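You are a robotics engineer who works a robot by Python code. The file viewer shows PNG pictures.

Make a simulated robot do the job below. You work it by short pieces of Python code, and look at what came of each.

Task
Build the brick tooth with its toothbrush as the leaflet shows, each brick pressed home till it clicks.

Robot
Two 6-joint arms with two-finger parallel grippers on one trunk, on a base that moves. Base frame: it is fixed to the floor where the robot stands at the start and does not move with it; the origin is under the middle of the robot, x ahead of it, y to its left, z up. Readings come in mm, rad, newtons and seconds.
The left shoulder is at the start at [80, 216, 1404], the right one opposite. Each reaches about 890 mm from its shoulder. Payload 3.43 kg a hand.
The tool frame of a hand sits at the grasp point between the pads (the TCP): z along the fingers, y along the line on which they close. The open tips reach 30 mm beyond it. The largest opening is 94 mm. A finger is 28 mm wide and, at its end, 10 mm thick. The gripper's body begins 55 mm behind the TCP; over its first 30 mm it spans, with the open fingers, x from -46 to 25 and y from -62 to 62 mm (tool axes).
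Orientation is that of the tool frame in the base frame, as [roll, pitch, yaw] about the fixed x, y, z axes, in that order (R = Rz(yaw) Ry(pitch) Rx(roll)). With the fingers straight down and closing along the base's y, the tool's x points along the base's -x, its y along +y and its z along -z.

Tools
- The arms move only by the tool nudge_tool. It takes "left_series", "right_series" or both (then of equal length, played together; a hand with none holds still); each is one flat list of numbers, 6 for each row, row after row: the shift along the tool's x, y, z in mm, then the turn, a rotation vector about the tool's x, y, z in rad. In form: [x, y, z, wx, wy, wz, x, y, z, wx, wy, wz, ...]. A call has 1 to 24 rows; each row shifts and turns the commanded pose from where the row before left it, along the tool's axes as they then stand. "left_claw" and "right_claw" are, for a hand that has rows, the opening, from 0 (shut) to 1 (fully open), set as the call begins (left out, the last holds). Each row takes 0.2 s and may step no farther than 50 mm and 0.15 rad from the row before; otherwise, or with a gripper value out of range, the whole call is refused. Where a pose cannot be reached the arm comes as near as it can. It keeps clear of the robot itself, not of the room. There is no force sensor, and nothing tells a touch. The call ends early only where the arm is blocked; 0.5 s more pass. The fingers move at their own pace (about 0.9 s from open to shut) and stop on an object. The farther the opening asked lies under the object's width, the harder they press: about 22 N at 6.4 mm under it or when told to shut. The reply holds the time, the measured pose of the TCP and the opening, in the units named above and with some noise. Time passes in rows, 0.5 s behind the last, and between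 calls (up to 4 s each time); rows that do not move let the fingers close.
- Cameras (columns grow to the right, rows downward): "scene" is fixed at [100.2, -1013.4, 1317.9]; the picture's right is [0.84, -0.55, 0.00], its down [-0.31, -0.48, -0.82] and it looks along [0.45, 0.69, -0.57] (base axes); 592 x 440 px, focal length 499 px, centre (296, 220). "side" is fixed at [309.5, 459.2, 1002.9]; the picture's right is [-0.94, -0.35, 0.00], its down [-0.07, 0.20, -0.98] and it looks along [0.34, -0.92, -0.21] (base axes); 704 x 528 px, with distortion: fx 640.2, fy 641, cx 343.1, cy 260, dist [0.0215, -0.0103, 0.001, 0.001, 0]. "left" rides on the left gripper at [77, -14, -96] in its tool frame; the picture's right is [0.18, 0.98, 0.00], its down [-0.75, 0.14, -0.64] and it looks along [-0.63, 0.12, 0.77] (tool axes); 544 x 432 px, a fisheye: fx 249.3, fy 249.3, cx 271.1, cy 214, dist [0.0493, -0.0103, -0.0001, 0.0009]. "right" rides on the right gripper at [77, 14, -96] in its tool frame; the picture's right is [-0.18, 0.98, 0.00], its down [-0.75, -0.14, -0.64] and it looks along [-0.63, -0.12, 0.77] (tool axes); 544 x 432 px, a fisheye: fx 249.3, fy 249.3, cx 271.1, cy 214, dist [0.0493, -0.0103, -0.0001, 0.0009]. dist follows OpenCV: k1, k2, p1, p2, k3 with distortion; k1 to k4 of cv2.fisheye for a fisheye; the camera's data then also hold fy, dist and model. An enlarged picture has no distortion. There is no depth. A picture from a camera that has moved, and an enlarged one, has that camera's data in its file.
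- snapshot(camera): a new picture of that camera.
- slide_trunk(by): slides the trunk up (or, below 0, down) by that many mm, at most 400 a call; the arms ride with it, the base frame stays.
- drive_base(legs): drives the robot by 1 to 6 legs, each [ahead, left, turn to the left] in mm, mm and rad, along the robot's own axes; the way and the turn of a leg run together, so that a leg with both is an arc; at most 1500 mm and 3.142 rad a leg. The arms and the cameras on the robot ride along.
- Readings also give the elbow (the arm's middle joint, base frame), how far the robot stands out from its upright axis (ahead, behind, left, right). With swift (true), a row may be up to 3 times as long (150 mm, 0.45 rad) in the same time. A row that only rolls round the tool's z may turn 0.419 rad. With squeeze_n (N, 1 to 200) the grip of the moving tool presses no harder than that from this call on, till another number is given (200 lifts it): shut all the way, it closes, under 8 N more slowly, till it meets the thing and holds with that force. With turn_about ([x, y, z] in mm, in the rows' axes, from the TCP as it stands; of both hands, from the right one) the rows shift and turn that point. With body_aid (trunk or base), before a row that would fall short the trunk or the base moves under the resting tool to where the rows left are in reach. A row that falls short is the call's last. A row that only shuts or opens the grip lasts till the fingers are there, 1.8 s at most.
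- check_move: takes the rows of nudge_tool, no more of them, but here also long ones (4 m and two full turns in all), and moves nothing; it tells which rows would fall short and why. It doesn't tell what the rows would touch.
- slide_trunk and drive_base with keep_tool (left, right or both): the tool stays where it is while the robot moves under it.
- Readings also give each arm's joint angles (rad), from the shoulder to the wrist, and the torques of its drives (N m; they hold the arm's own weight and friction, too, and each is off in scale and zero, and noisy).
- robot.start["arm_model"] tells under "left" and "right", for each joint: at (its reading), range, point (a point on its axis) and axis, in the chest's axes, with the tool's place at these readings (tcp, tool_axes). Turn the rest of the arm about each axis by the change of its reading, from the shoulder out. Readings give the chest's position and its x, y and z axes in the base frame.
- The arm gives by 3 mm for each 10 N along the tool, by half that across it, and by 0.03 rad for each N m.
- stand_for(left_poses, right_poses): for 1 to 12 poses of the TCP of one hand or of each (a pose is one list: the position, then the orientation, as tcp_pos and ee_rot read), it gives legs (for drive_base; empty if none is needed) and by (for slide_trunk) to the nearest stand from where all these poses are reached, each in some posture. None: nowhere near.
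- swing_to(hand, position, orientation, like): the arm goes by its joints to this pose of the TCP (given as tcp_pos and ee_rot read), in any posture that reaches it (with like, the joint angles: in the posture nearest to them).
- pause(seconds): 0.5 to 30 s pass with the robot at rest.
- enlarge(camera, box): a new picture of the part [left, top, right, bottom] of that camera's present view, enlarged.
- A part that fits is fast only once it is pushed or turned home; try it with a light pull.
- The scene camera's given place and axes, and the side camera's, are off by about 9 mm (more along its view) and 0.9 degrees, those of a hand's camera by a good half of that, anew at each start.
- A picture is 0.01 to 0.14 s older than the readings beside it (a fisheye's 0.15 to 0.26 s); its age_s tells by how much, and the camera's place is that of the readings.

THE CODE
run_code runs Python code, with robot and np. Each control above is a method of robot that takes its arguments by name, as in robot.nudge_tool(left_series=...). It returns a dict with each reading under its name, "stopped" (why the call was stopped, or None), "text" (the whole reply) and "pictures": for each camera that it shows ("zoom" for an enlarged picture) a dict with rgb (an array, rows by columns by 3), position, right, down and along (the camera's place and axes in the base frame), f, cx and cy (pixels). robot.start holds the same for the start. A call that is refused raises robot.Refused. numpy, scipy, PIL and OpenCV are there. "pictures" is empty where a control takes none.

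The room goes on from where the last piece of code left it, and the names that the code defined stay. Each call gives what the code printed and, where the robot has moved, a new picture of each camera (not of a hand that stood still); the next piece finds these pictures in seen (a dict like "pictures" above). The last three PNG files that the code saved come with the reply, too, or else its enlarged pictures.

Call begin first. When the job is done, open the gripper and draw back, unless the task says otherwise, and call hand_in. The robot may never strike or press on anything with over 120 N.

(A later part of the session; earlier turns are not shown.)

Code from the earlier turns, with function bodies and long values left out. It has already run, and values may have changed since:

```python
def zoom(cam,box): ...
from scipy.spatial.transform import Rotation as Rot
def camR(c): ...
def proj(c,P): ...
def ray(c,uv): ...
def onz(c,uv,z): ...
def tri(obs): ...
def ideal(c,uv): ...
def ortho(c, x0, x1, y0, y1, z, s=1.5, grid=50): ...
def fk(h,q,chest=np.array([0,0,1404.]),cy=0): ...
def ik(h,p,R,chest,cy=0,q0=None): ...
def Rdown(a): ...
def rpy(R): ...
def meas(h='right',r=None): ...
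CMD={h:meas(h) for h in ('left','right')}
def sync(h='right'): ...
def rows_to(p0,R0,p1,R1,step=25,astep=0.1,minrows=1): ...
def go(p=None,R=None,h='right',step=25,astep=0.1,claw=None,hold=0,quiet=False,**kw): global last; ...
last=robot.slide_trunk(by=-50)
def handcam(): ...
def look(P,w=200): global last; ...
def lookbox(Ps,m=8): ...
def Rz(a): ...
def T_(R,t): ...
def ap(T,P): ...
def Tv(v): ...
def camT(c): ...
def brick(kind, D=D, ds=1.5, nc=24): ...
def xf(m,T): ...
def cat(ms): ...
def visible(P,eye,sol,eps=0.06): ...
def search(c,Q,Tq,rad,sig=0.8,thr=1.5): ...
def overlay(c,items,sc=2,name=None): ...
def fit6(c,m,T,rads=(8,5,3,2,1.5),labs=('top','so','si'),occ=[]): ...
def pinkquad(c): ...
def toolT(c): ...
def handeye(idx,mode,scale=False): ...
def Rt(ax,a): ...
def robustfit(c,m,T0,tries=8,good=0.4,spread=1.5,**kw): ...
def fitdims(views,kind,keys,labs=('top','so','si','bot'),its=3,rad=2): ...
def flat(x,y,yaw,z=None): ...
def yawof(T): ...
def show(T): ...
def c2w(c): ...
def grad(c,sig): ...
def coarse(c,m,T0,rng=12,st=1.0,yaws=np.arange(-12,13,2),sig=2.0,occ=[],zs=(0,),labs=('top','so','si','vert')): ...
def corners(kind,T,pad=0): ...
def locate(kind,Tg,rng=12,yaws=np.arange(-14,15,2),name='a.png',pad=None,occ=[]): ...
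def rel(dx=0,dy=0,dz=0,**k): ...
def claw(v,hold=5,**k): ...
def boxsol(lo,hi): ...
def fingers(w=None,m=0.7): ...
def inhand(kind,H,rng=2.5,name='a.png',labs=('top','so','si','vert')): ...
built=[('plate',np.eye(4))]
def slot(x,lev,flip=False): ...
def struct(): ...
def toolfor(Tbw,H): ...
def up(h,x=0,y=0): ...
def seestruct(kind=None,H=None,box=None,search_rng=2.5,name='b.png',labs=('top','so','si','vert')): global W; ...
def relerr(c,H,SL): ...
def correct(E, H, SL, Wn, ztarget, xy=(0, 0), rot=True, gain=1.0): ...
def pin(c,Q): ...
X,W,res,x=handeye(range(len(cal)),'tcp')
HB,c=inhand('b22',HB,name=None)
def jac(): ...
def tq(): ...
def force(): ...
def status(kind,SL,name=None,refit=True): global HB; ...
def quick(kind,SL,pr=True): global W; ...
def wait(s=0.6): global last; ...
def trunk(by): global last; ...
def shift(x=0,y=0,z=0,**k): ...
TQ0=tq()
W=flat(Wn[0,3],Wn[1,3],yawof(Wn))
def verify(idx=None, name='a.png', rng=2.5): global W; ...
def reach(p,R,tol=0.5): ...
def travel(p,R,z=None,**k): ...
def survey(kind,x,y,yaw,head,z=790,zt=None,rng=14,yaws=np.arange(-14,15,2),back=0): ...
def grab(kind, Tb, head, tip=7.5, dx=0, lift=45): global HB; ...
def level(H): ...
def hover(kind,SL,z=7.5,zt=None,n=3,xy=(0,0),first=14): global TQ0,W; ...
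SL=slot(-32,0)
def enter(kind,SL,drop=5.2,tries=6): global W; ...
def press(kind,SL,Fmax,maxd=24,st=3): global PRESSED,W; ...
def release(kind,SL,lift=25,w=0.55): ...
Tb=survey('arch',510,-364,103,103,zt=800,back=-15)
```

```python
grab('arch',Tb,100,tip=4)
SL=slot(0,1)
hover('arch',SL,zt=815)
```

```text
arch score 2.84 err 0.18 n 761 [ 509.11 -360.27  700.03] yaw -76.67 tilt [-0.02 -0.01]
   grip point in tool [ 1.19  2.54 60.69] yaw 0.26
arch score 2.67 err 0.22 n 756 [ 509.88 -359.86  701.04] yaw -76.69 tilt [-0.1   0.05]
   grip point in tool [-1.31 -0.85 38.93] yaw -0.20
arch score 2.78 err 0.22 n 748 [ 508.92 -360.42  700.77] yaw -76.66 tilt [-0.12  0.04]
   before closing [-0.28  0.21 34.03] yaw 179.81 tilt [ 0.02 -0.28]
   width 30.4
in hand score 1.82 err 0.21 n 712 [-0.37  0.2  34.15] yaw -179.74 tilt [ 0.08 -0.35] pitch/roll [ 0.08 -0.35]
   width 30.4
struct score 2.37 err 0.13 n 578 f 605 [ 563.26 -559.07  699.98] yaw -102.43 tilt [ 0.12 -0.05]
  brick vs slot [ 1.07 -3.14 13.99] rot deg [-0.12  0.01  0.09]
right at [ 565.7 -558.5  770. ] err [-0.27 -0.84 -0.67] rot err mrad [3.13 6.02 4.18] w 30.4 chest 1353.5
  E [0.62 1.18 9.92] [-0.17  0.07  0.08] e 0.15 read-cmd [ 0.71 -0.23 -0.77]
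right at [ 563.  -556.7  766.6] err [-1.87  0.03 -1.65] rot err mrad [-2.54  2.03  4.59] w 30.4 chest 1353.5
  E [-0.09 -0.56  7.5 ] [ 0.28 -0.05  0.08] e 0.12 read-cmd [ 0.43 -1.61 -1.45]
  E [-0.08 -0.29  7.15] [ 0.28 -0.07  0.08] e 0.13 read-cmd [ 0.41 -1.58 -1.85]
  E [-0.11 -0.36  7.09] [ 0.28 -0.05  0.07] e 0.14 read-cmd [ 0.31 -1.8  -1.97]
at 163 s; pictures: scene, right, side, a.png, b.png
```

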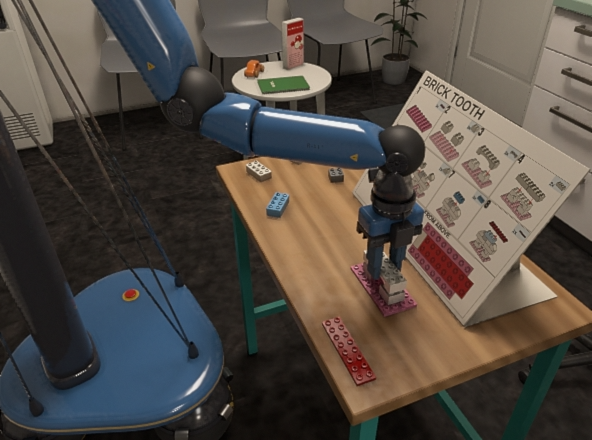

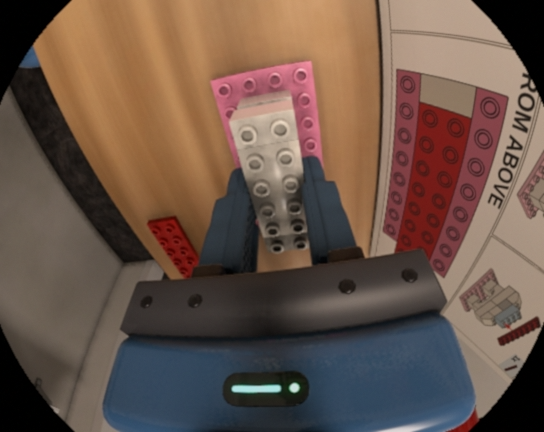

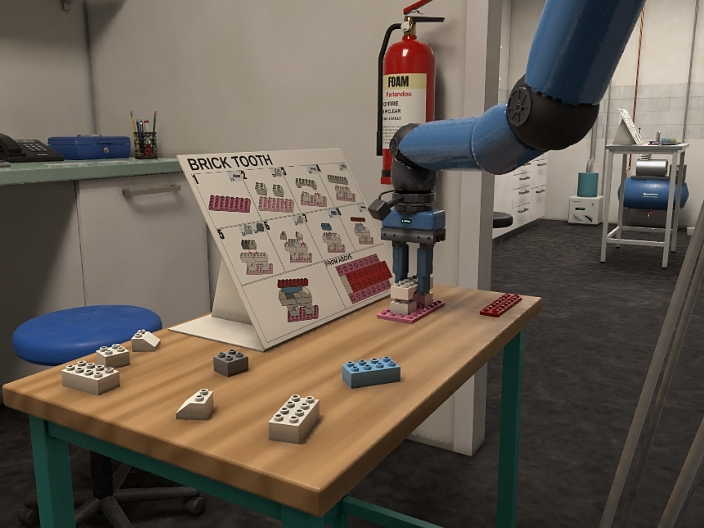

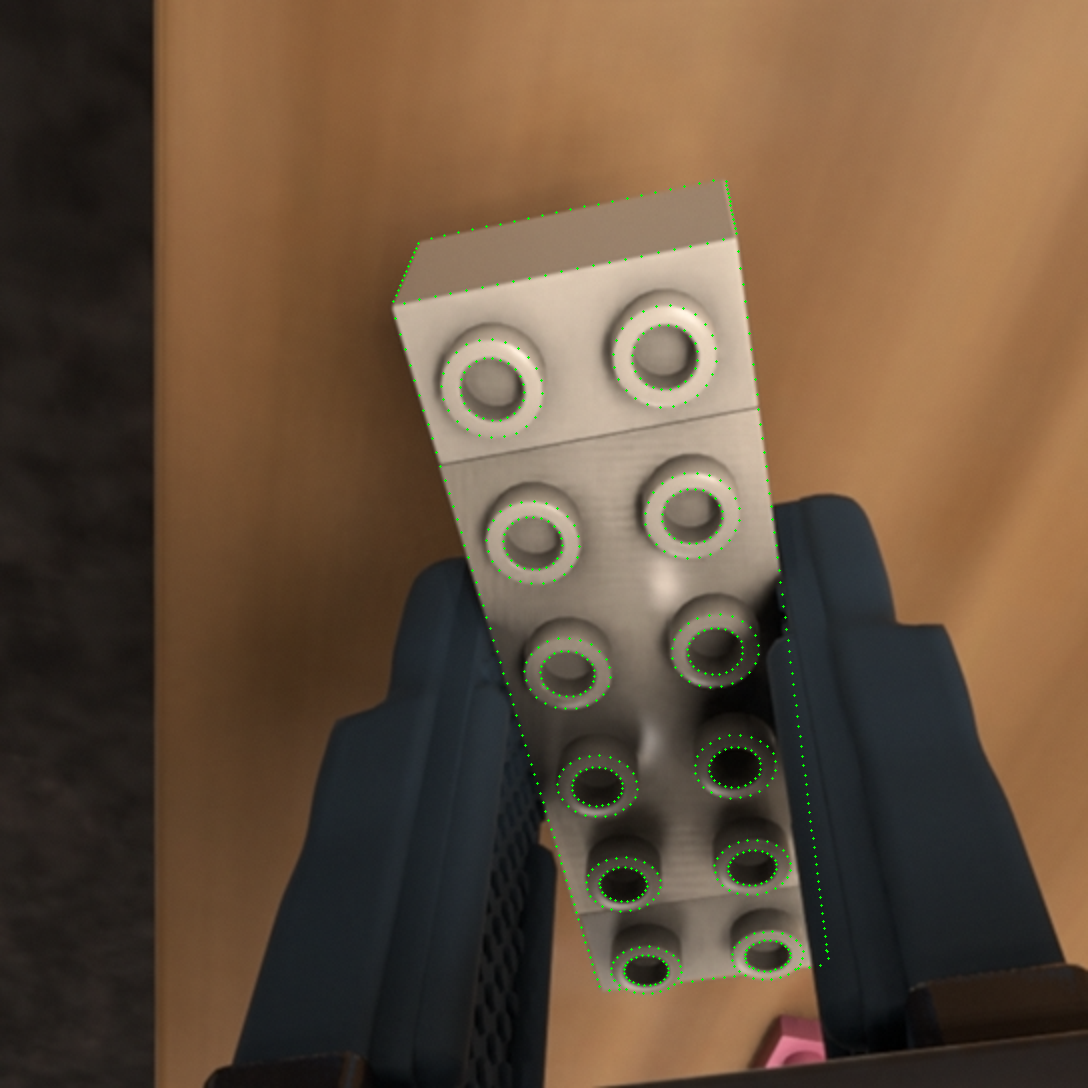

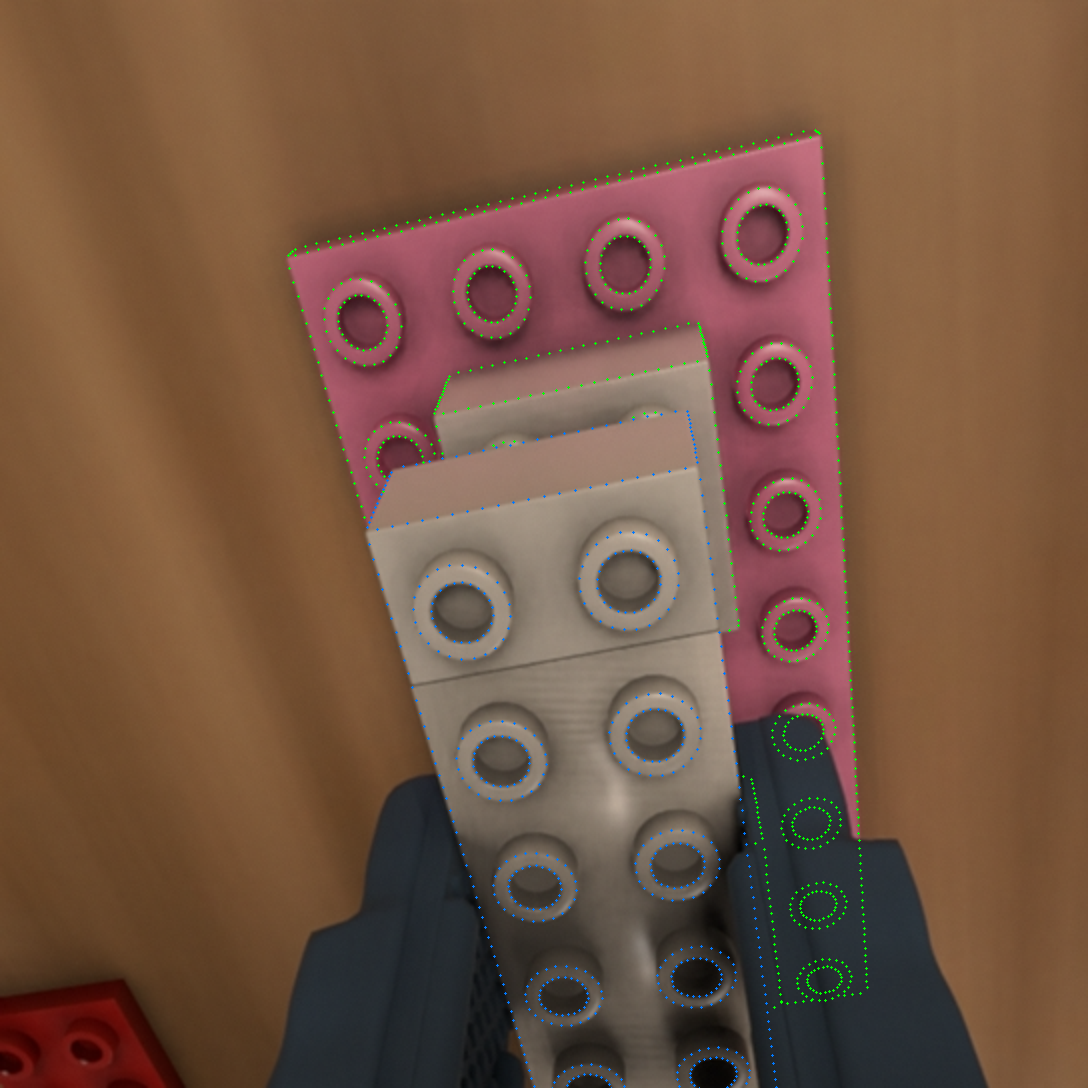

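```python
shift(y=0.1)
if enter('arch',SL):
    E=press('arch',SL,22)
    H,c=inhand('arch',HB,name=None)
z=zoom('side',[360,255,470,338]);z=zoom('scene',[340,240,440,315])
```

```text
E [0.08 0.06 3.46] [ 0.29 -0.06 -0.05] e 0.14 read-cmd [ 0.66 -2.31  1.03]
  F [-0.14 -0.68  1.76]
  E [0.08 0.06 3.05] [ 0.34 -0.12 -0.05] e 0.14 read-cmd [ 0.85 -2.27  3.63]
  d 3 F [-0.91  0.12  6.49]
  E [0.09 0.08 0.14] [ 0.3  -0.01 -0.05] e 0.15 read-cmd [ 0.52 -1.22  2.33]
  d 6 F [-2.62  1.66  9.02]
  E [0.1  0.1  0.09] [ 0.31  0.05 -0.05] e 0.15 read-cmd [ 0.52 -1.22  5.33]
  d 9 F [-3.32  1.59 13.91]
  E [0.1  0.09 0.08] [ 0.31  0.01 -0.06] e 0.15 read-cmd [ 0.6  -1.1   8.33]
  d 12 F [-4.23  2.94 18.66]
  E [0.15 0.15 0.  ] [ 0.43 -0.18 -0.06] e 0.15 read-cmd [ 0.5  -1.12 11.23]
  d 15 F [-4.89  3.54 23.75]
in hand score 1.79 err 0.19 n 715 [-0.37  0.11 34.1 ] yaw -179.81 tilt [-0.07 -0.07] pitch/roll [-0.07 -0.07]
at 171 s; pictures: scene, right, side, 355_zoom.png, 356_zoom.png, 357_zoom.png
```

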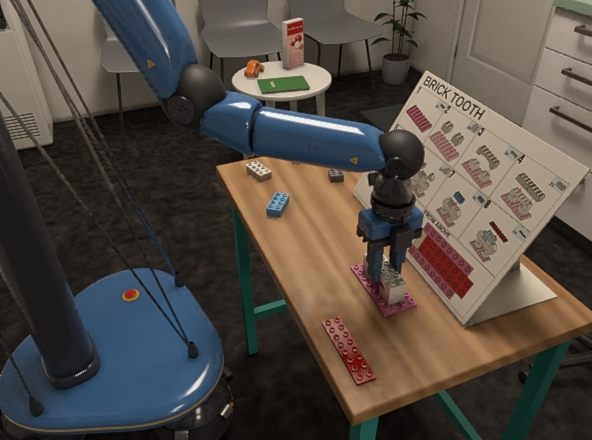

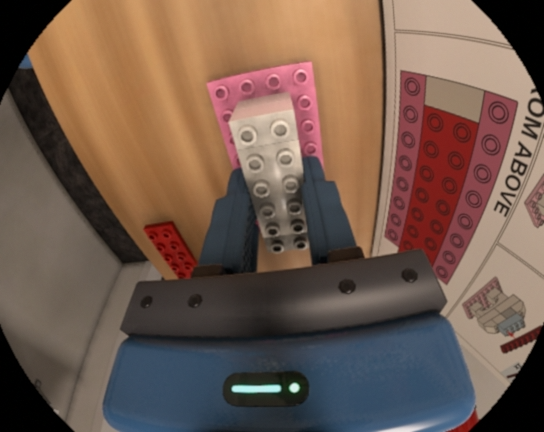

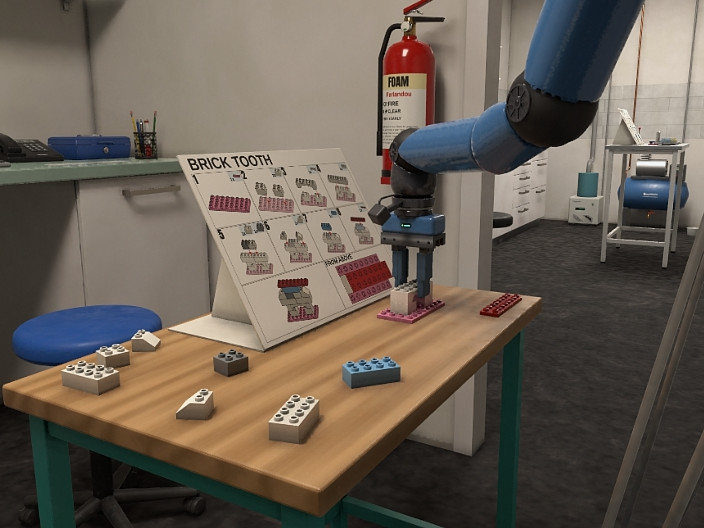

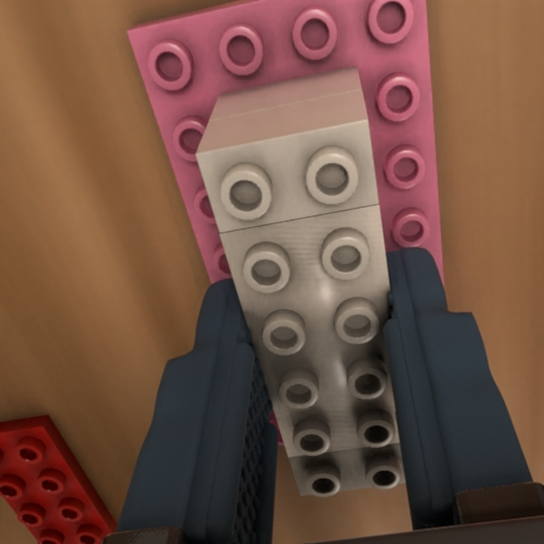

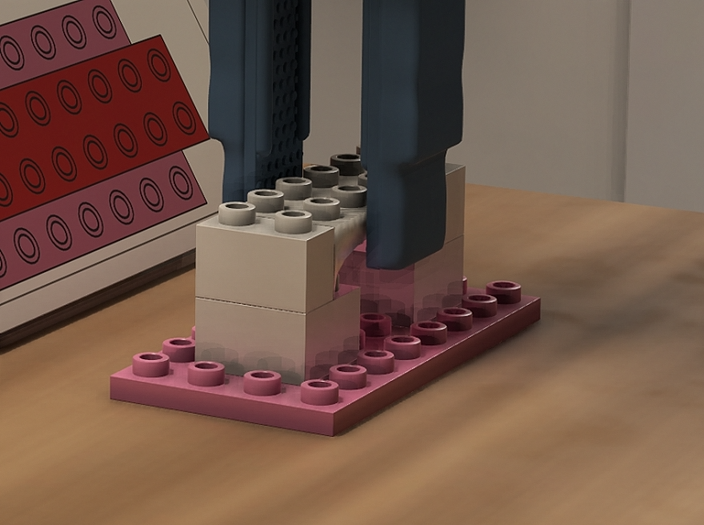

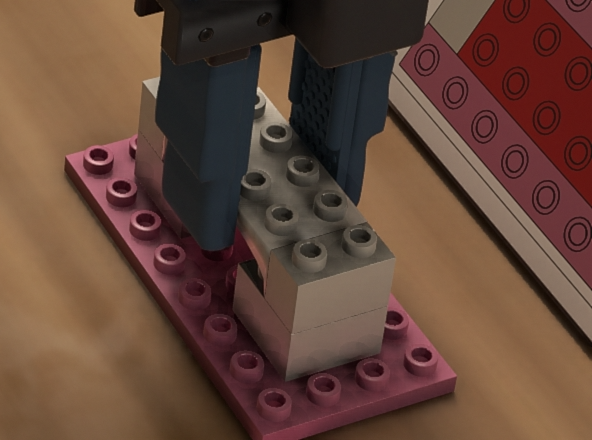

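```python
c=release('arch',SL)
Tb=survey('b24',570,-100,92,95,zt=815)
```

```text
struct score 2.36 err 0.17 n 1753 f 592 [ 564.26 -558.54  700.61] yaw -102.38 tilt [0.05 0.04]
    0 plate top centre off [ 0.05 -0.01 -0.16] rot [ 0.05 -0.14  0.02] e 0.13 n 945
    2 b22 top centre off [ 0.09  0.05 -0.96] rot [-0.12 -0.35 -0.04] e 0.03 n 47
    3 arch top centre off [ 0.06  0.   -0.06] rot [ 0.14 -0.13  0.01] e 0.14 n 764
b24 score 2.49 err 0.14 n 517 [ 571.06 -100.35  701.17] yaw 93.66 tilt [-0.05 -0.04]
at 183 s; pictures: scene, right, side, a.png
```

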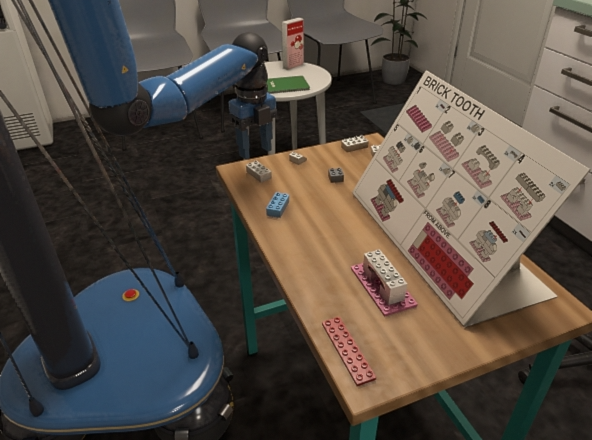

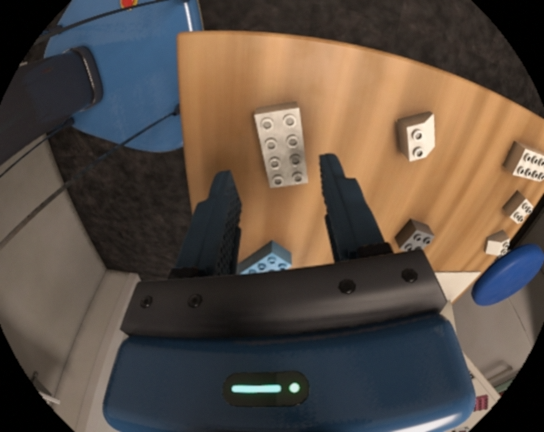

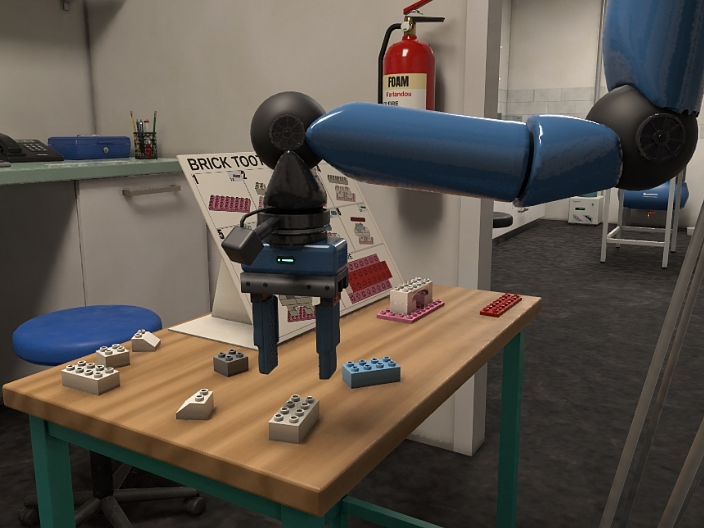

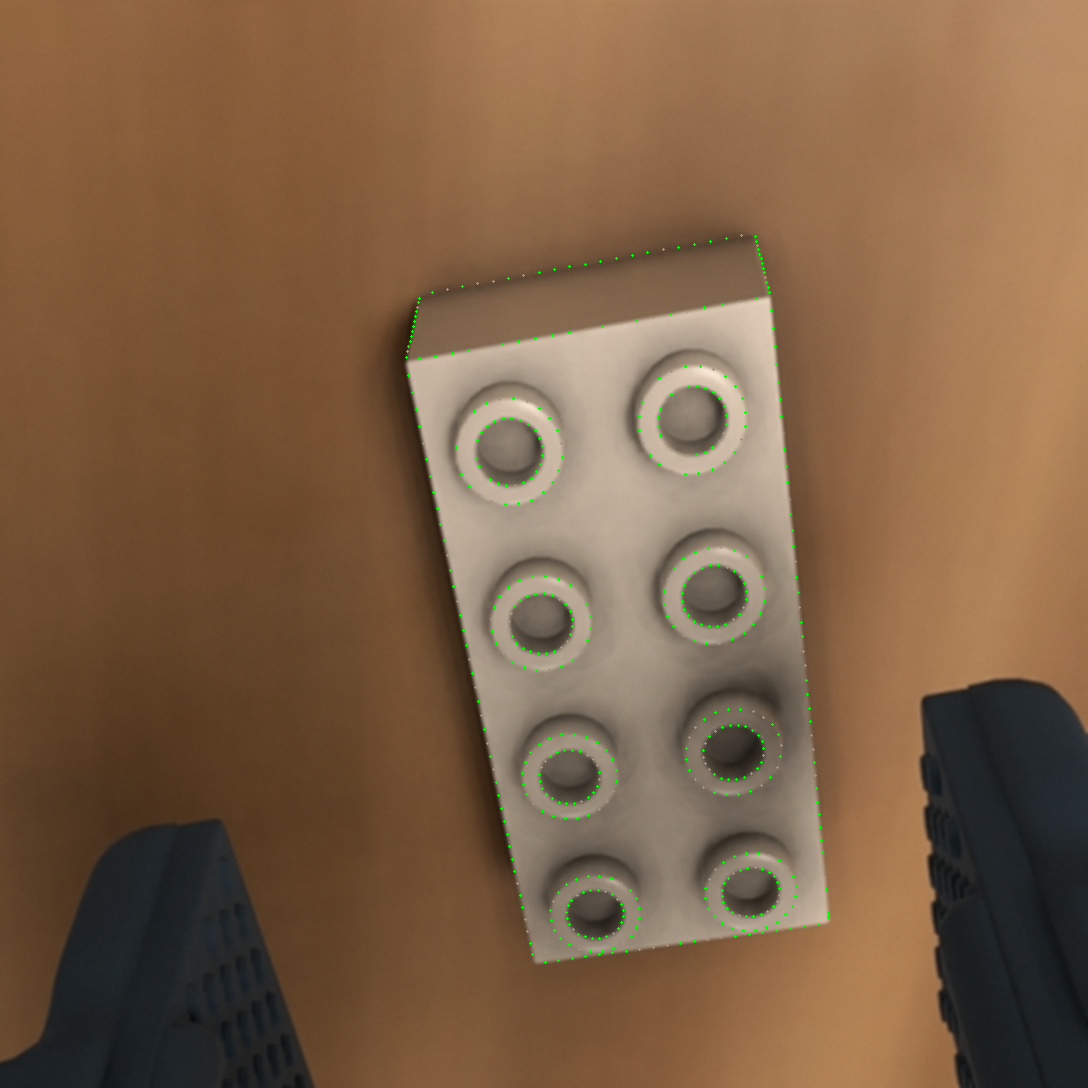

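```python
grab('b24',Tb,95,tip=4,dx=8)
SL=slot(-32,2)
hover('b24',SL,zt=830)
```

```text
b24 score 2.41 err 0.18 n 523 [ 571.17 -100.8   699.78] yaw -86.22 tilt [-0.04  0.08]
   grip point in tool [-0.65  3.89 60.89] yaw -0.00
b24 score 2.31 err 0.17 n 520 [ 570.95 -100.43  700.12] yaw -86.29 tilt [-0.06  0.13]
   grip point in tool [ 0.68  0.36 39.44] yaw 0.01
b24 score 2.34 err 0.15 n 514 [ 572.33 -101.08  700.22] yaw -86.26 tilt [-0.02  0.12]
   before closing [ 7.86 -0.85 34.32] yaw -179.99 tilt [ 0.46 -0.19]
   width 31.1
in hand score 1.90 err 0.22 n 494 [ 7.93  0.25 33.66] yaw -179.81 tilt [ 0.47 -0.41] pitch/roll [ 0.47 -0.41]
   width 31.1
struct score 2.56 err 0.14 n 569 f 701 [ 564.5  -558.92  700.77] yaw -102.38 tilt [0.28 0.15]
  brick vs slot [ 0.48 -1.48 15.03] rot deg [0.01 0.55 0.29]
right at [ 569.8 -534.9  786.6] err [-1.12 -0.05 -1.75] rot err mrad [-1.51  0.67  2.91] w 31.1 chest 1353.4
  E [0.4  0.77 8.74] [-0.01 -0.42 -0.13] e 0.13 read-cmd [ 0.49 -1.04 -1.85]
right at [ 568.1 -533.6  786.8] err [-2.12  0.94 -0.25] rot err mrad [-2.22 -1.09 -0.3 ] w 31.1 chest 1353.3
  E [-0.35 -0.68  6.98] [ 0.15 -0.04 -0.13] e 0.17 read-cmd [-0.41 -2.06 -0.25]
  E [-0.36 -0.69  6.94] [ 0.14 -0.03 -0.13] e 0.16 read-cmd [-0.58 -2.39 -0.51]
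  E [ 0.59 -0.8   7.62] [ 0.14 -0.03 -0.12] e 0.15 read-cmd [ 1.43 -2.56 -1.9 ]
at 203 s; pictures: scene, right, side, a.png, b.png
```

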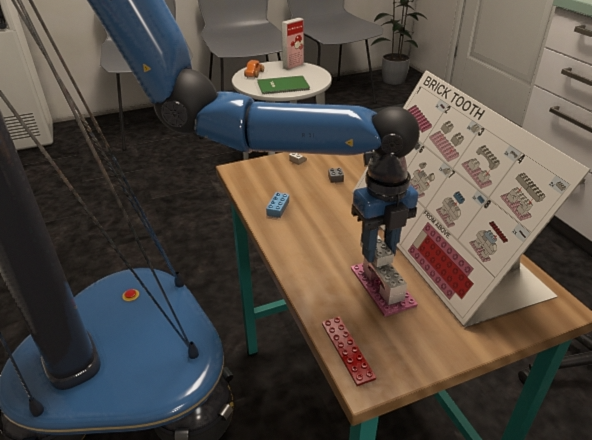

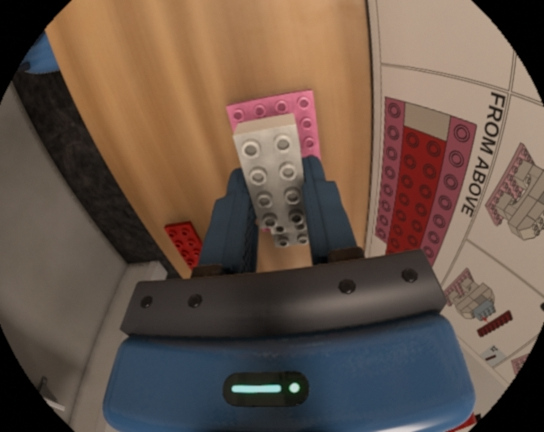

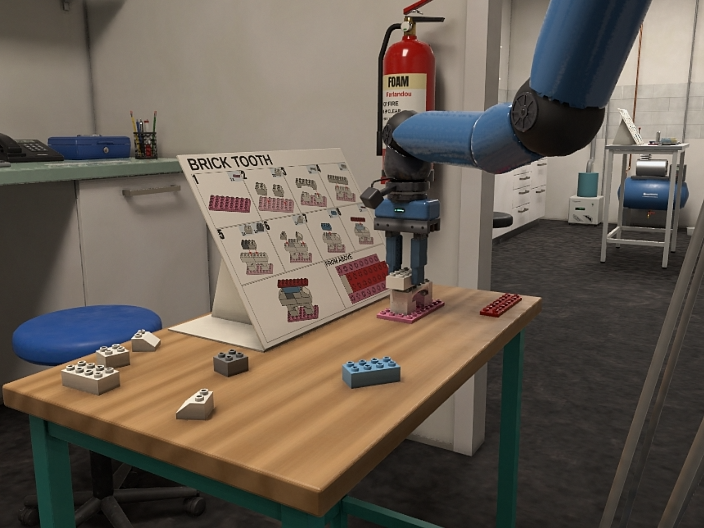

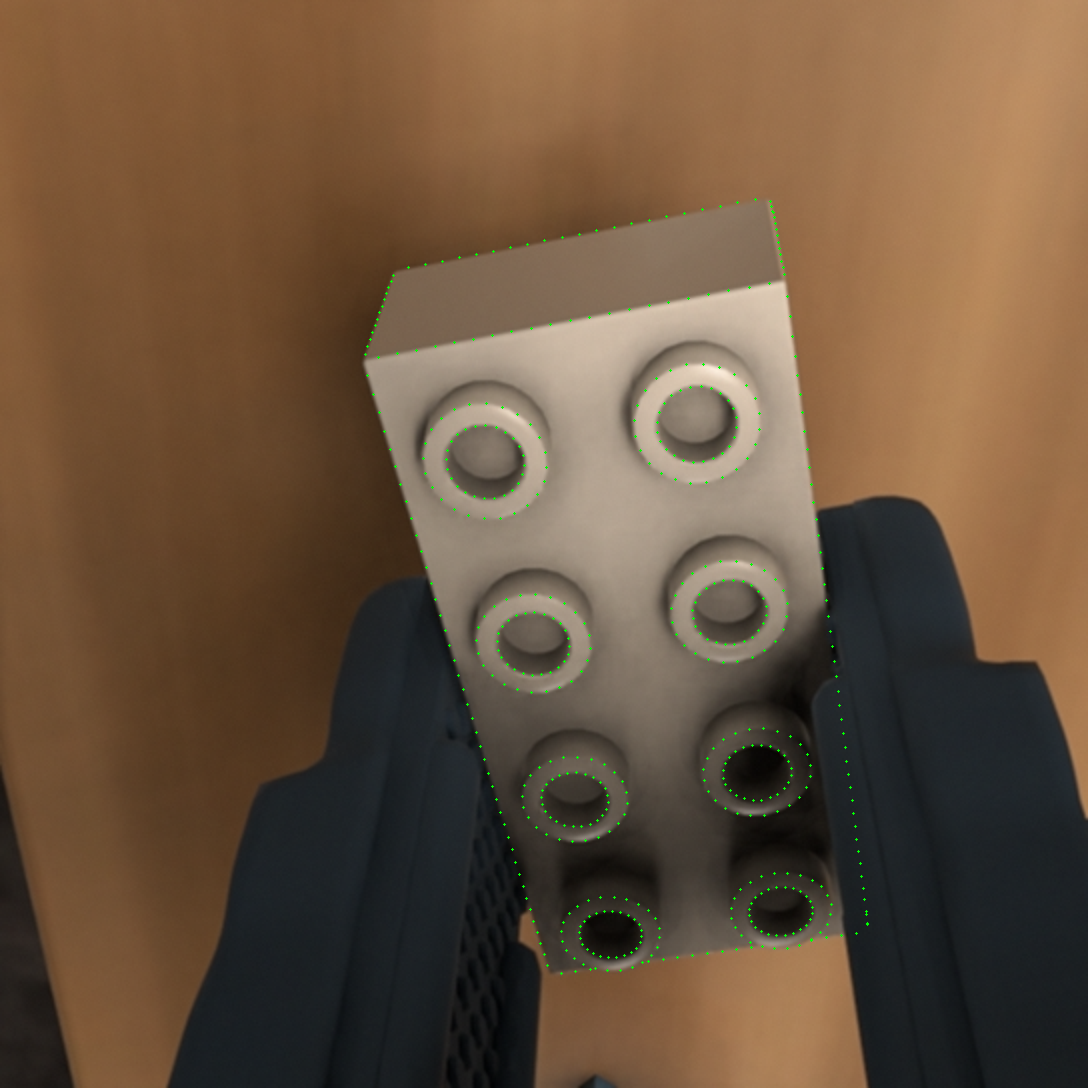

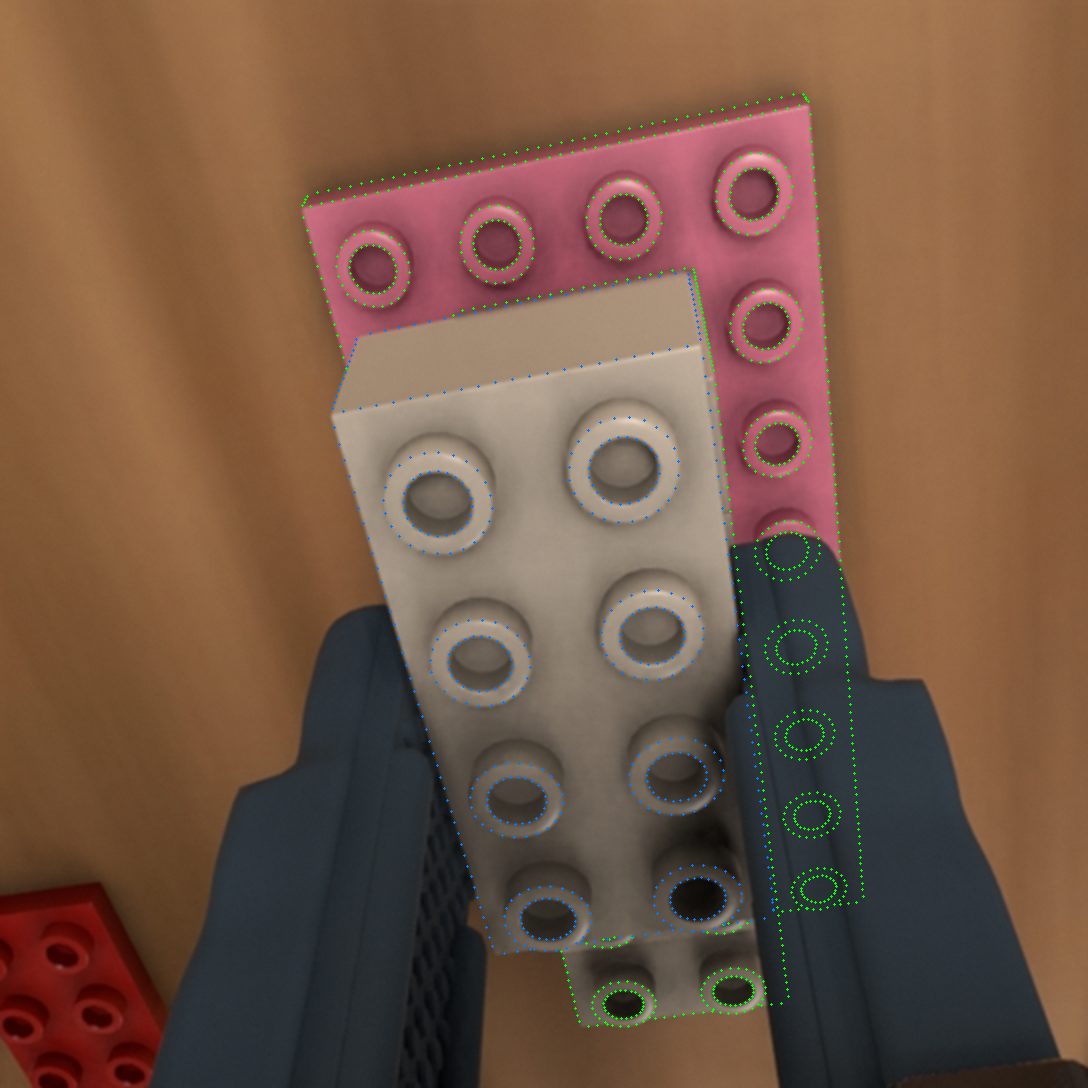

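```python
Wn,c,E=quick('b24',SL);shift(*(-0.4*E[:2,3]));wait();TQ0=tq()
if enter('b24',SL):
    E=press('b24',SL,26)
    H,c=inhand('b24',HB,name=None)
z=zoom('side',[355,245,475,335]);z=zoom('scene',[335,230,445,315])
```

```text
E [ 0.57 -0.84  7.58] [ 0.15 -0.04 -0.12] e 0.17 read-cmd [ 1.48 -2.79 -1.97]
  E [0.19 0.13 3.44] [ 0.11 -0.05 -0.03] e 0.18 read-cmd [ 0.47 -2.58  0.03]
  F [ 0.33 -0.29  0.48]
  E [0.2  0.15 3.05] [ 0.23 -0.01  0.02] e 0.17 read-cmd [ 0.62 -2.34  2.53]
  d 3 F [-0.43  2.44  9.03]
  E [0.19 0.15 2.79] [ 0.23 -0.1   0.  ] e 0.17 read-cmd [ 1.27 -1.58  5.63]
  d 6 F [-2.43  0.77 11.9 ]
  E [0.19 0.17 0.66] [ 0.15 -0.14 -0.02] e 0.16 read-cmd [ 0.41 -2.28  6.33]
  d 9 F [-2.42  2.19 12.87]
  E [ 0.17  0.19 -0.06] [ 0.15 -0.09 -0.02] e 0.16 read-cmd [ 0.09 -1.33  8.33]
  d 12 F [-3.51  2.54 18.06]
  E [ 0.18  0.16 -0.07] [ 0.09 -0.08 -0.02] e 0.16 read-cmd [ 0.07 -1.23 11.23]
  d 15 F [-4.71  3.22 23.8 ]
  E [ 0.32  0.19 -2.65] [ 0.15 -0.22 -0.04] e 0.15 read-cmd [ 1.1  -1.72 11.23]
  d 18 F [-4.77  3.41 24.97]
  E [ 0.4   0.19 -4.37] [ 0.24 -0.22 -0.05] e 0.16 read-cmd [ 0.67 -0.69 12.13]
  d 21 F [-4.8   3.86 27.08]
in hand score 1.29 err 0.16 n 489 [ 8.07  0.2  29.34] yaw -179.89 tilt [ 0.55 -0.29] pitch/roll [ 0.55 -0.29]
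at 215 s; pictures: scene, right, side, 432_zoom.png, 433_zoom.png, 434_zoom.png
```

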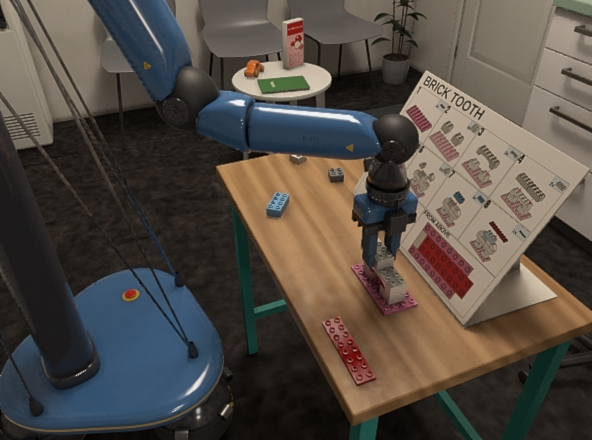

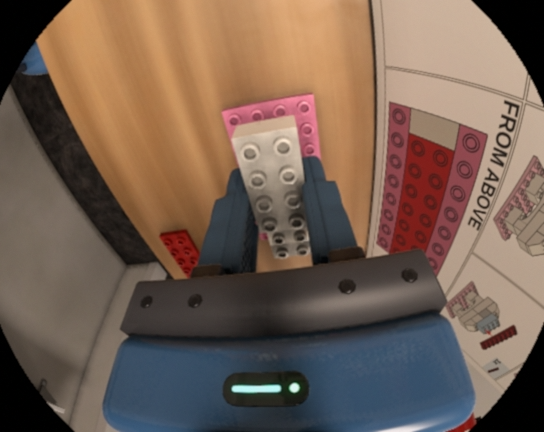

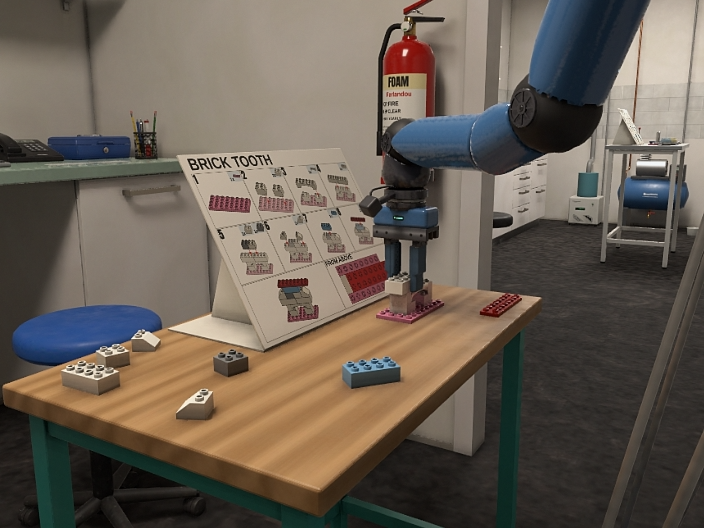

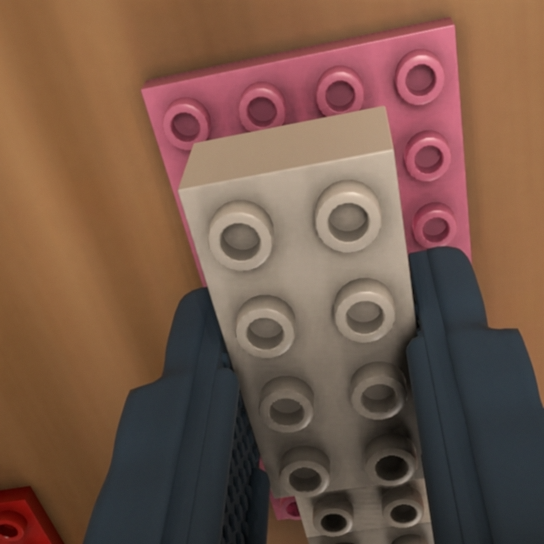

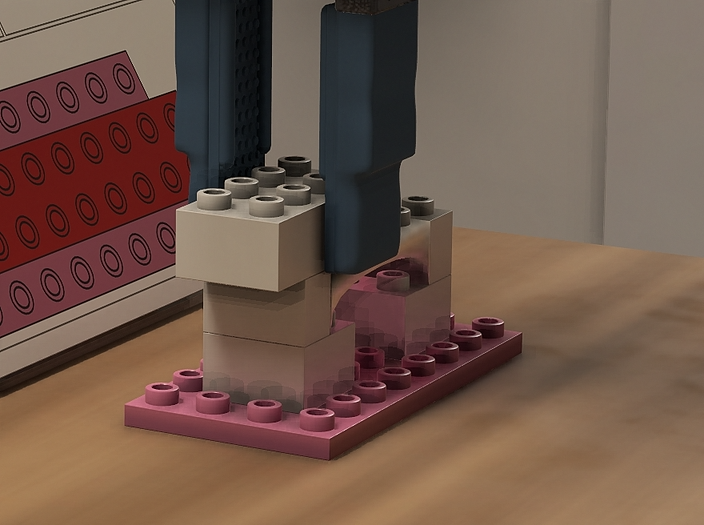

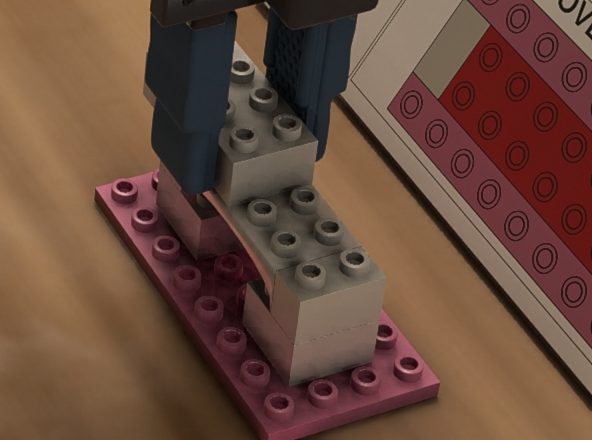

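```python
c=release('b24',SL,lift=30)
def trunk_keep(z):
    global last
    by=z-last['chest position'][2]
    last=robot.slide_trunk(by=float(by),keep_tool='right')
    if last['stopped']: print(last['text']);raise RuntimeError('trunk')
    wait();pm,Rm=meas();print('trunk',last['chest position'],'tool err',pm-CMD['right'][0],1e3*Rot.from_matrix(Rm@CMD['right'][1].T).as_rotvec());sync('left')
travel([600,-330,835],Rdown(130),835)
travel([750,-150,810],Rdown(172),835)
for ch in (1190,1210,1230):
    for p in ([750,-150,810],[845,-120,790],[845,-120,734],[862,-187,734],[862,-258,734]):
        print(ch,p,*ik('right',np.array(p),Rdown(172),np.array([162,0,ch])))
```

```text
struct score 2.34 err 0.16 n 1574 f 718 [ 565.14 -558.58  700.54] yaw -102.48 tilt [0.2  0.02]
    0 plate top centre off [ 0.04 -0.01 -0.16] rot [ 0.17 -0.1   0.01] e 0.12 n 778
    3 arch top centre off [-0.31  0.01  0.48] rot [-0.02  0.17  0.01] e 0.16 n 264
    4 b24 top centre off [ 0.11 -0.01 -0.16] rot [ 0.12 -0.28  0.03] e 0.11 n 536
1190 [750, -150, 810] [-0.13  0.51  0.    1.54  0.   -2.01  0.27] 13.149085296333924
1190 [845, -120, 790] [-0.16  0.83  0.    0.93  0.   -1.76  0.3 ] 6.444199969768311e-14
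1190 [845, -120, 734] [-0.16  0.83  0.    0.75  0.   -1.58  0.3 ] 5.325968432834766e-13
1190 [862, -187, 734] [-0.05  0.89  0.    0.63  0.   -1.52  0.19] 4.760756570118071e-13
1190 [862, -258, 734] [ 0.07  0.9   0.    0.62 -0.   -1.51  0.07] 8.80792683868562e-12
1210 [750, -150, 810] [-0.13  0.51  0.    1.5   0.   -2.01  0.27] 1.4292653763006642
1210 [845, -120, 790] [-0.16  0.82  0.    0.87  0.   -1.7   0.3 ] 2.572505460007309e-13
1210 [845, -120, 734] [-0.16  0.85  0.    0.65  0.   -1.5   0.3 ] 5.487666779574605e-13
1210 [862, -187, 734] [-0.05  0.93  0.    0.49  0.   -1.42  0.19] 5.11251673874203e-13
1210 [862, -258, 734] [ 0.07  0.94  0.    0.48 -0.   -1.41  0.07] 3.8754323279570146e-13
1230 [750, -150, 810] [-0.13  0.49  0.    1.46  0.   -1.96  0.27] 3.649631696599666e-13
1230 [845, -120, 790] [-0.16  0.83  0.    0.81  0.   -1.63  0.3 ] 1.3010439172866513e-13
1230 [845, -120, 734] [-0.16  0.89  0.    0.51  0.   -1.4   0.3 ] 2.627380373245016e-13
1230 [862, -187, 734] [-0.05  1.03  0.    0.22  0.   -1.24  0.19] 1.3530892140222248
1230 [862, -258, 734] [ 0.07  1.03  0.    0.22  0.   -1.24  0.07] 1.8860045755809314
at 227 s; pictures: scene, right, side, a.png
```

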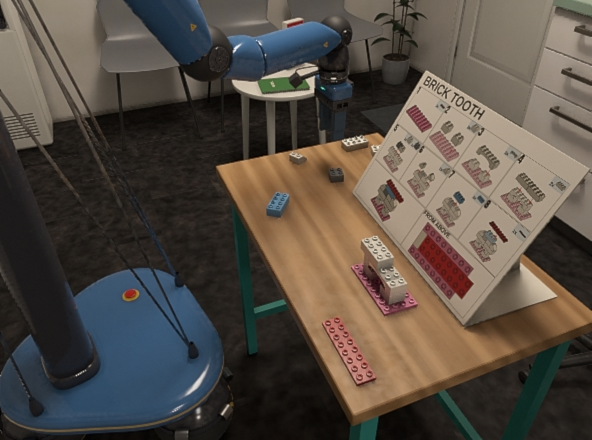

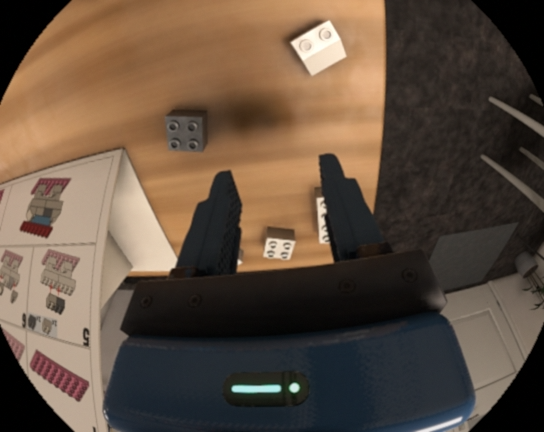

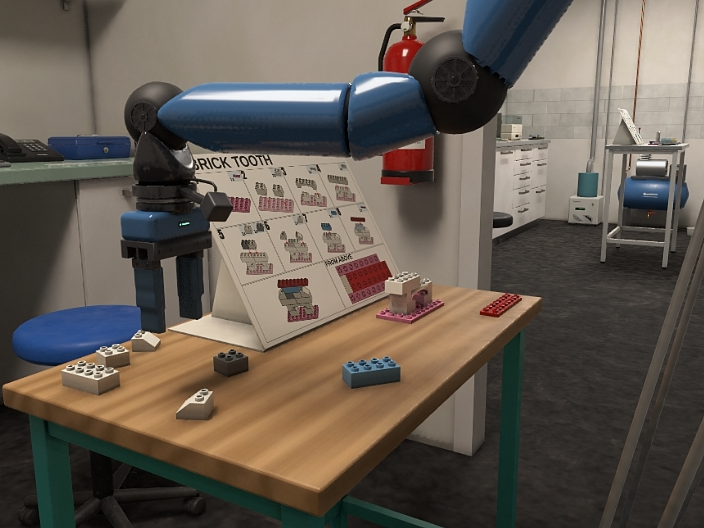

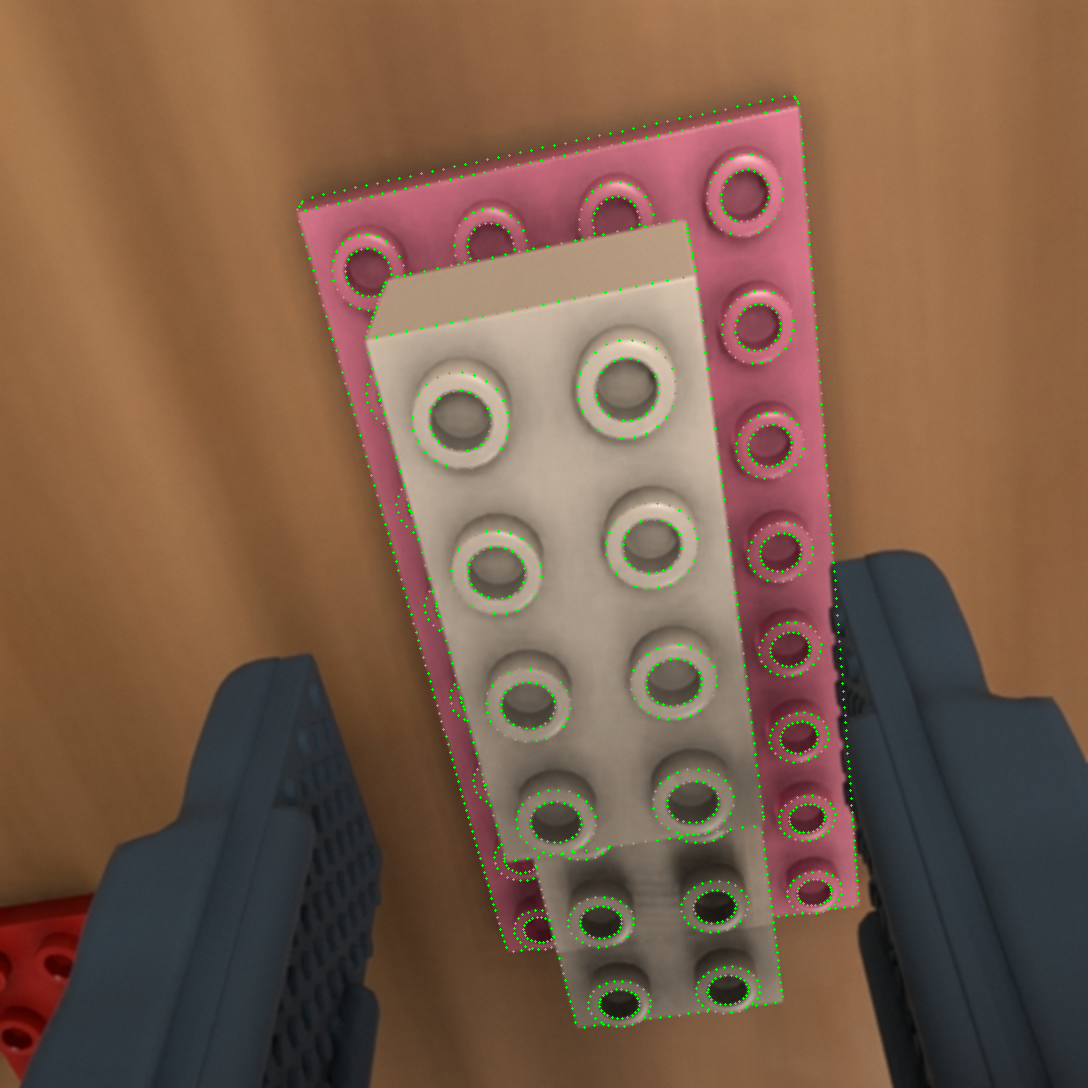

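```python
go([765,-140,795],quiet=True);wait()
trunk_keep(1210)
Tb=survey('b24',848,-120,172,172,z=790)
s=robot.snapshot(camera='right')['pictures']['right']
M=toolT(dict(tcp=meas()))@X;s2=dict(s,position=M[:3,3],right=M[:3,0],down=M[:3,1],along=M[:3,2])
ortho(s2,660,960,-400,-40,719,2.5,grid=20).save('b.png')
```

```text
trunk [162.4, -0.8, 1210.5] tool err [-1.4  1.5 -0.7] [2.71 0.63 0.03]
b24 score 1.56 err 0.21 n 512 [ 848.41 -121.48  700.68] yaw 170.61 tilt [ 0.1  -0.03]
at 234 s; pictures: scene, right, left, side, a.png, b.png
```

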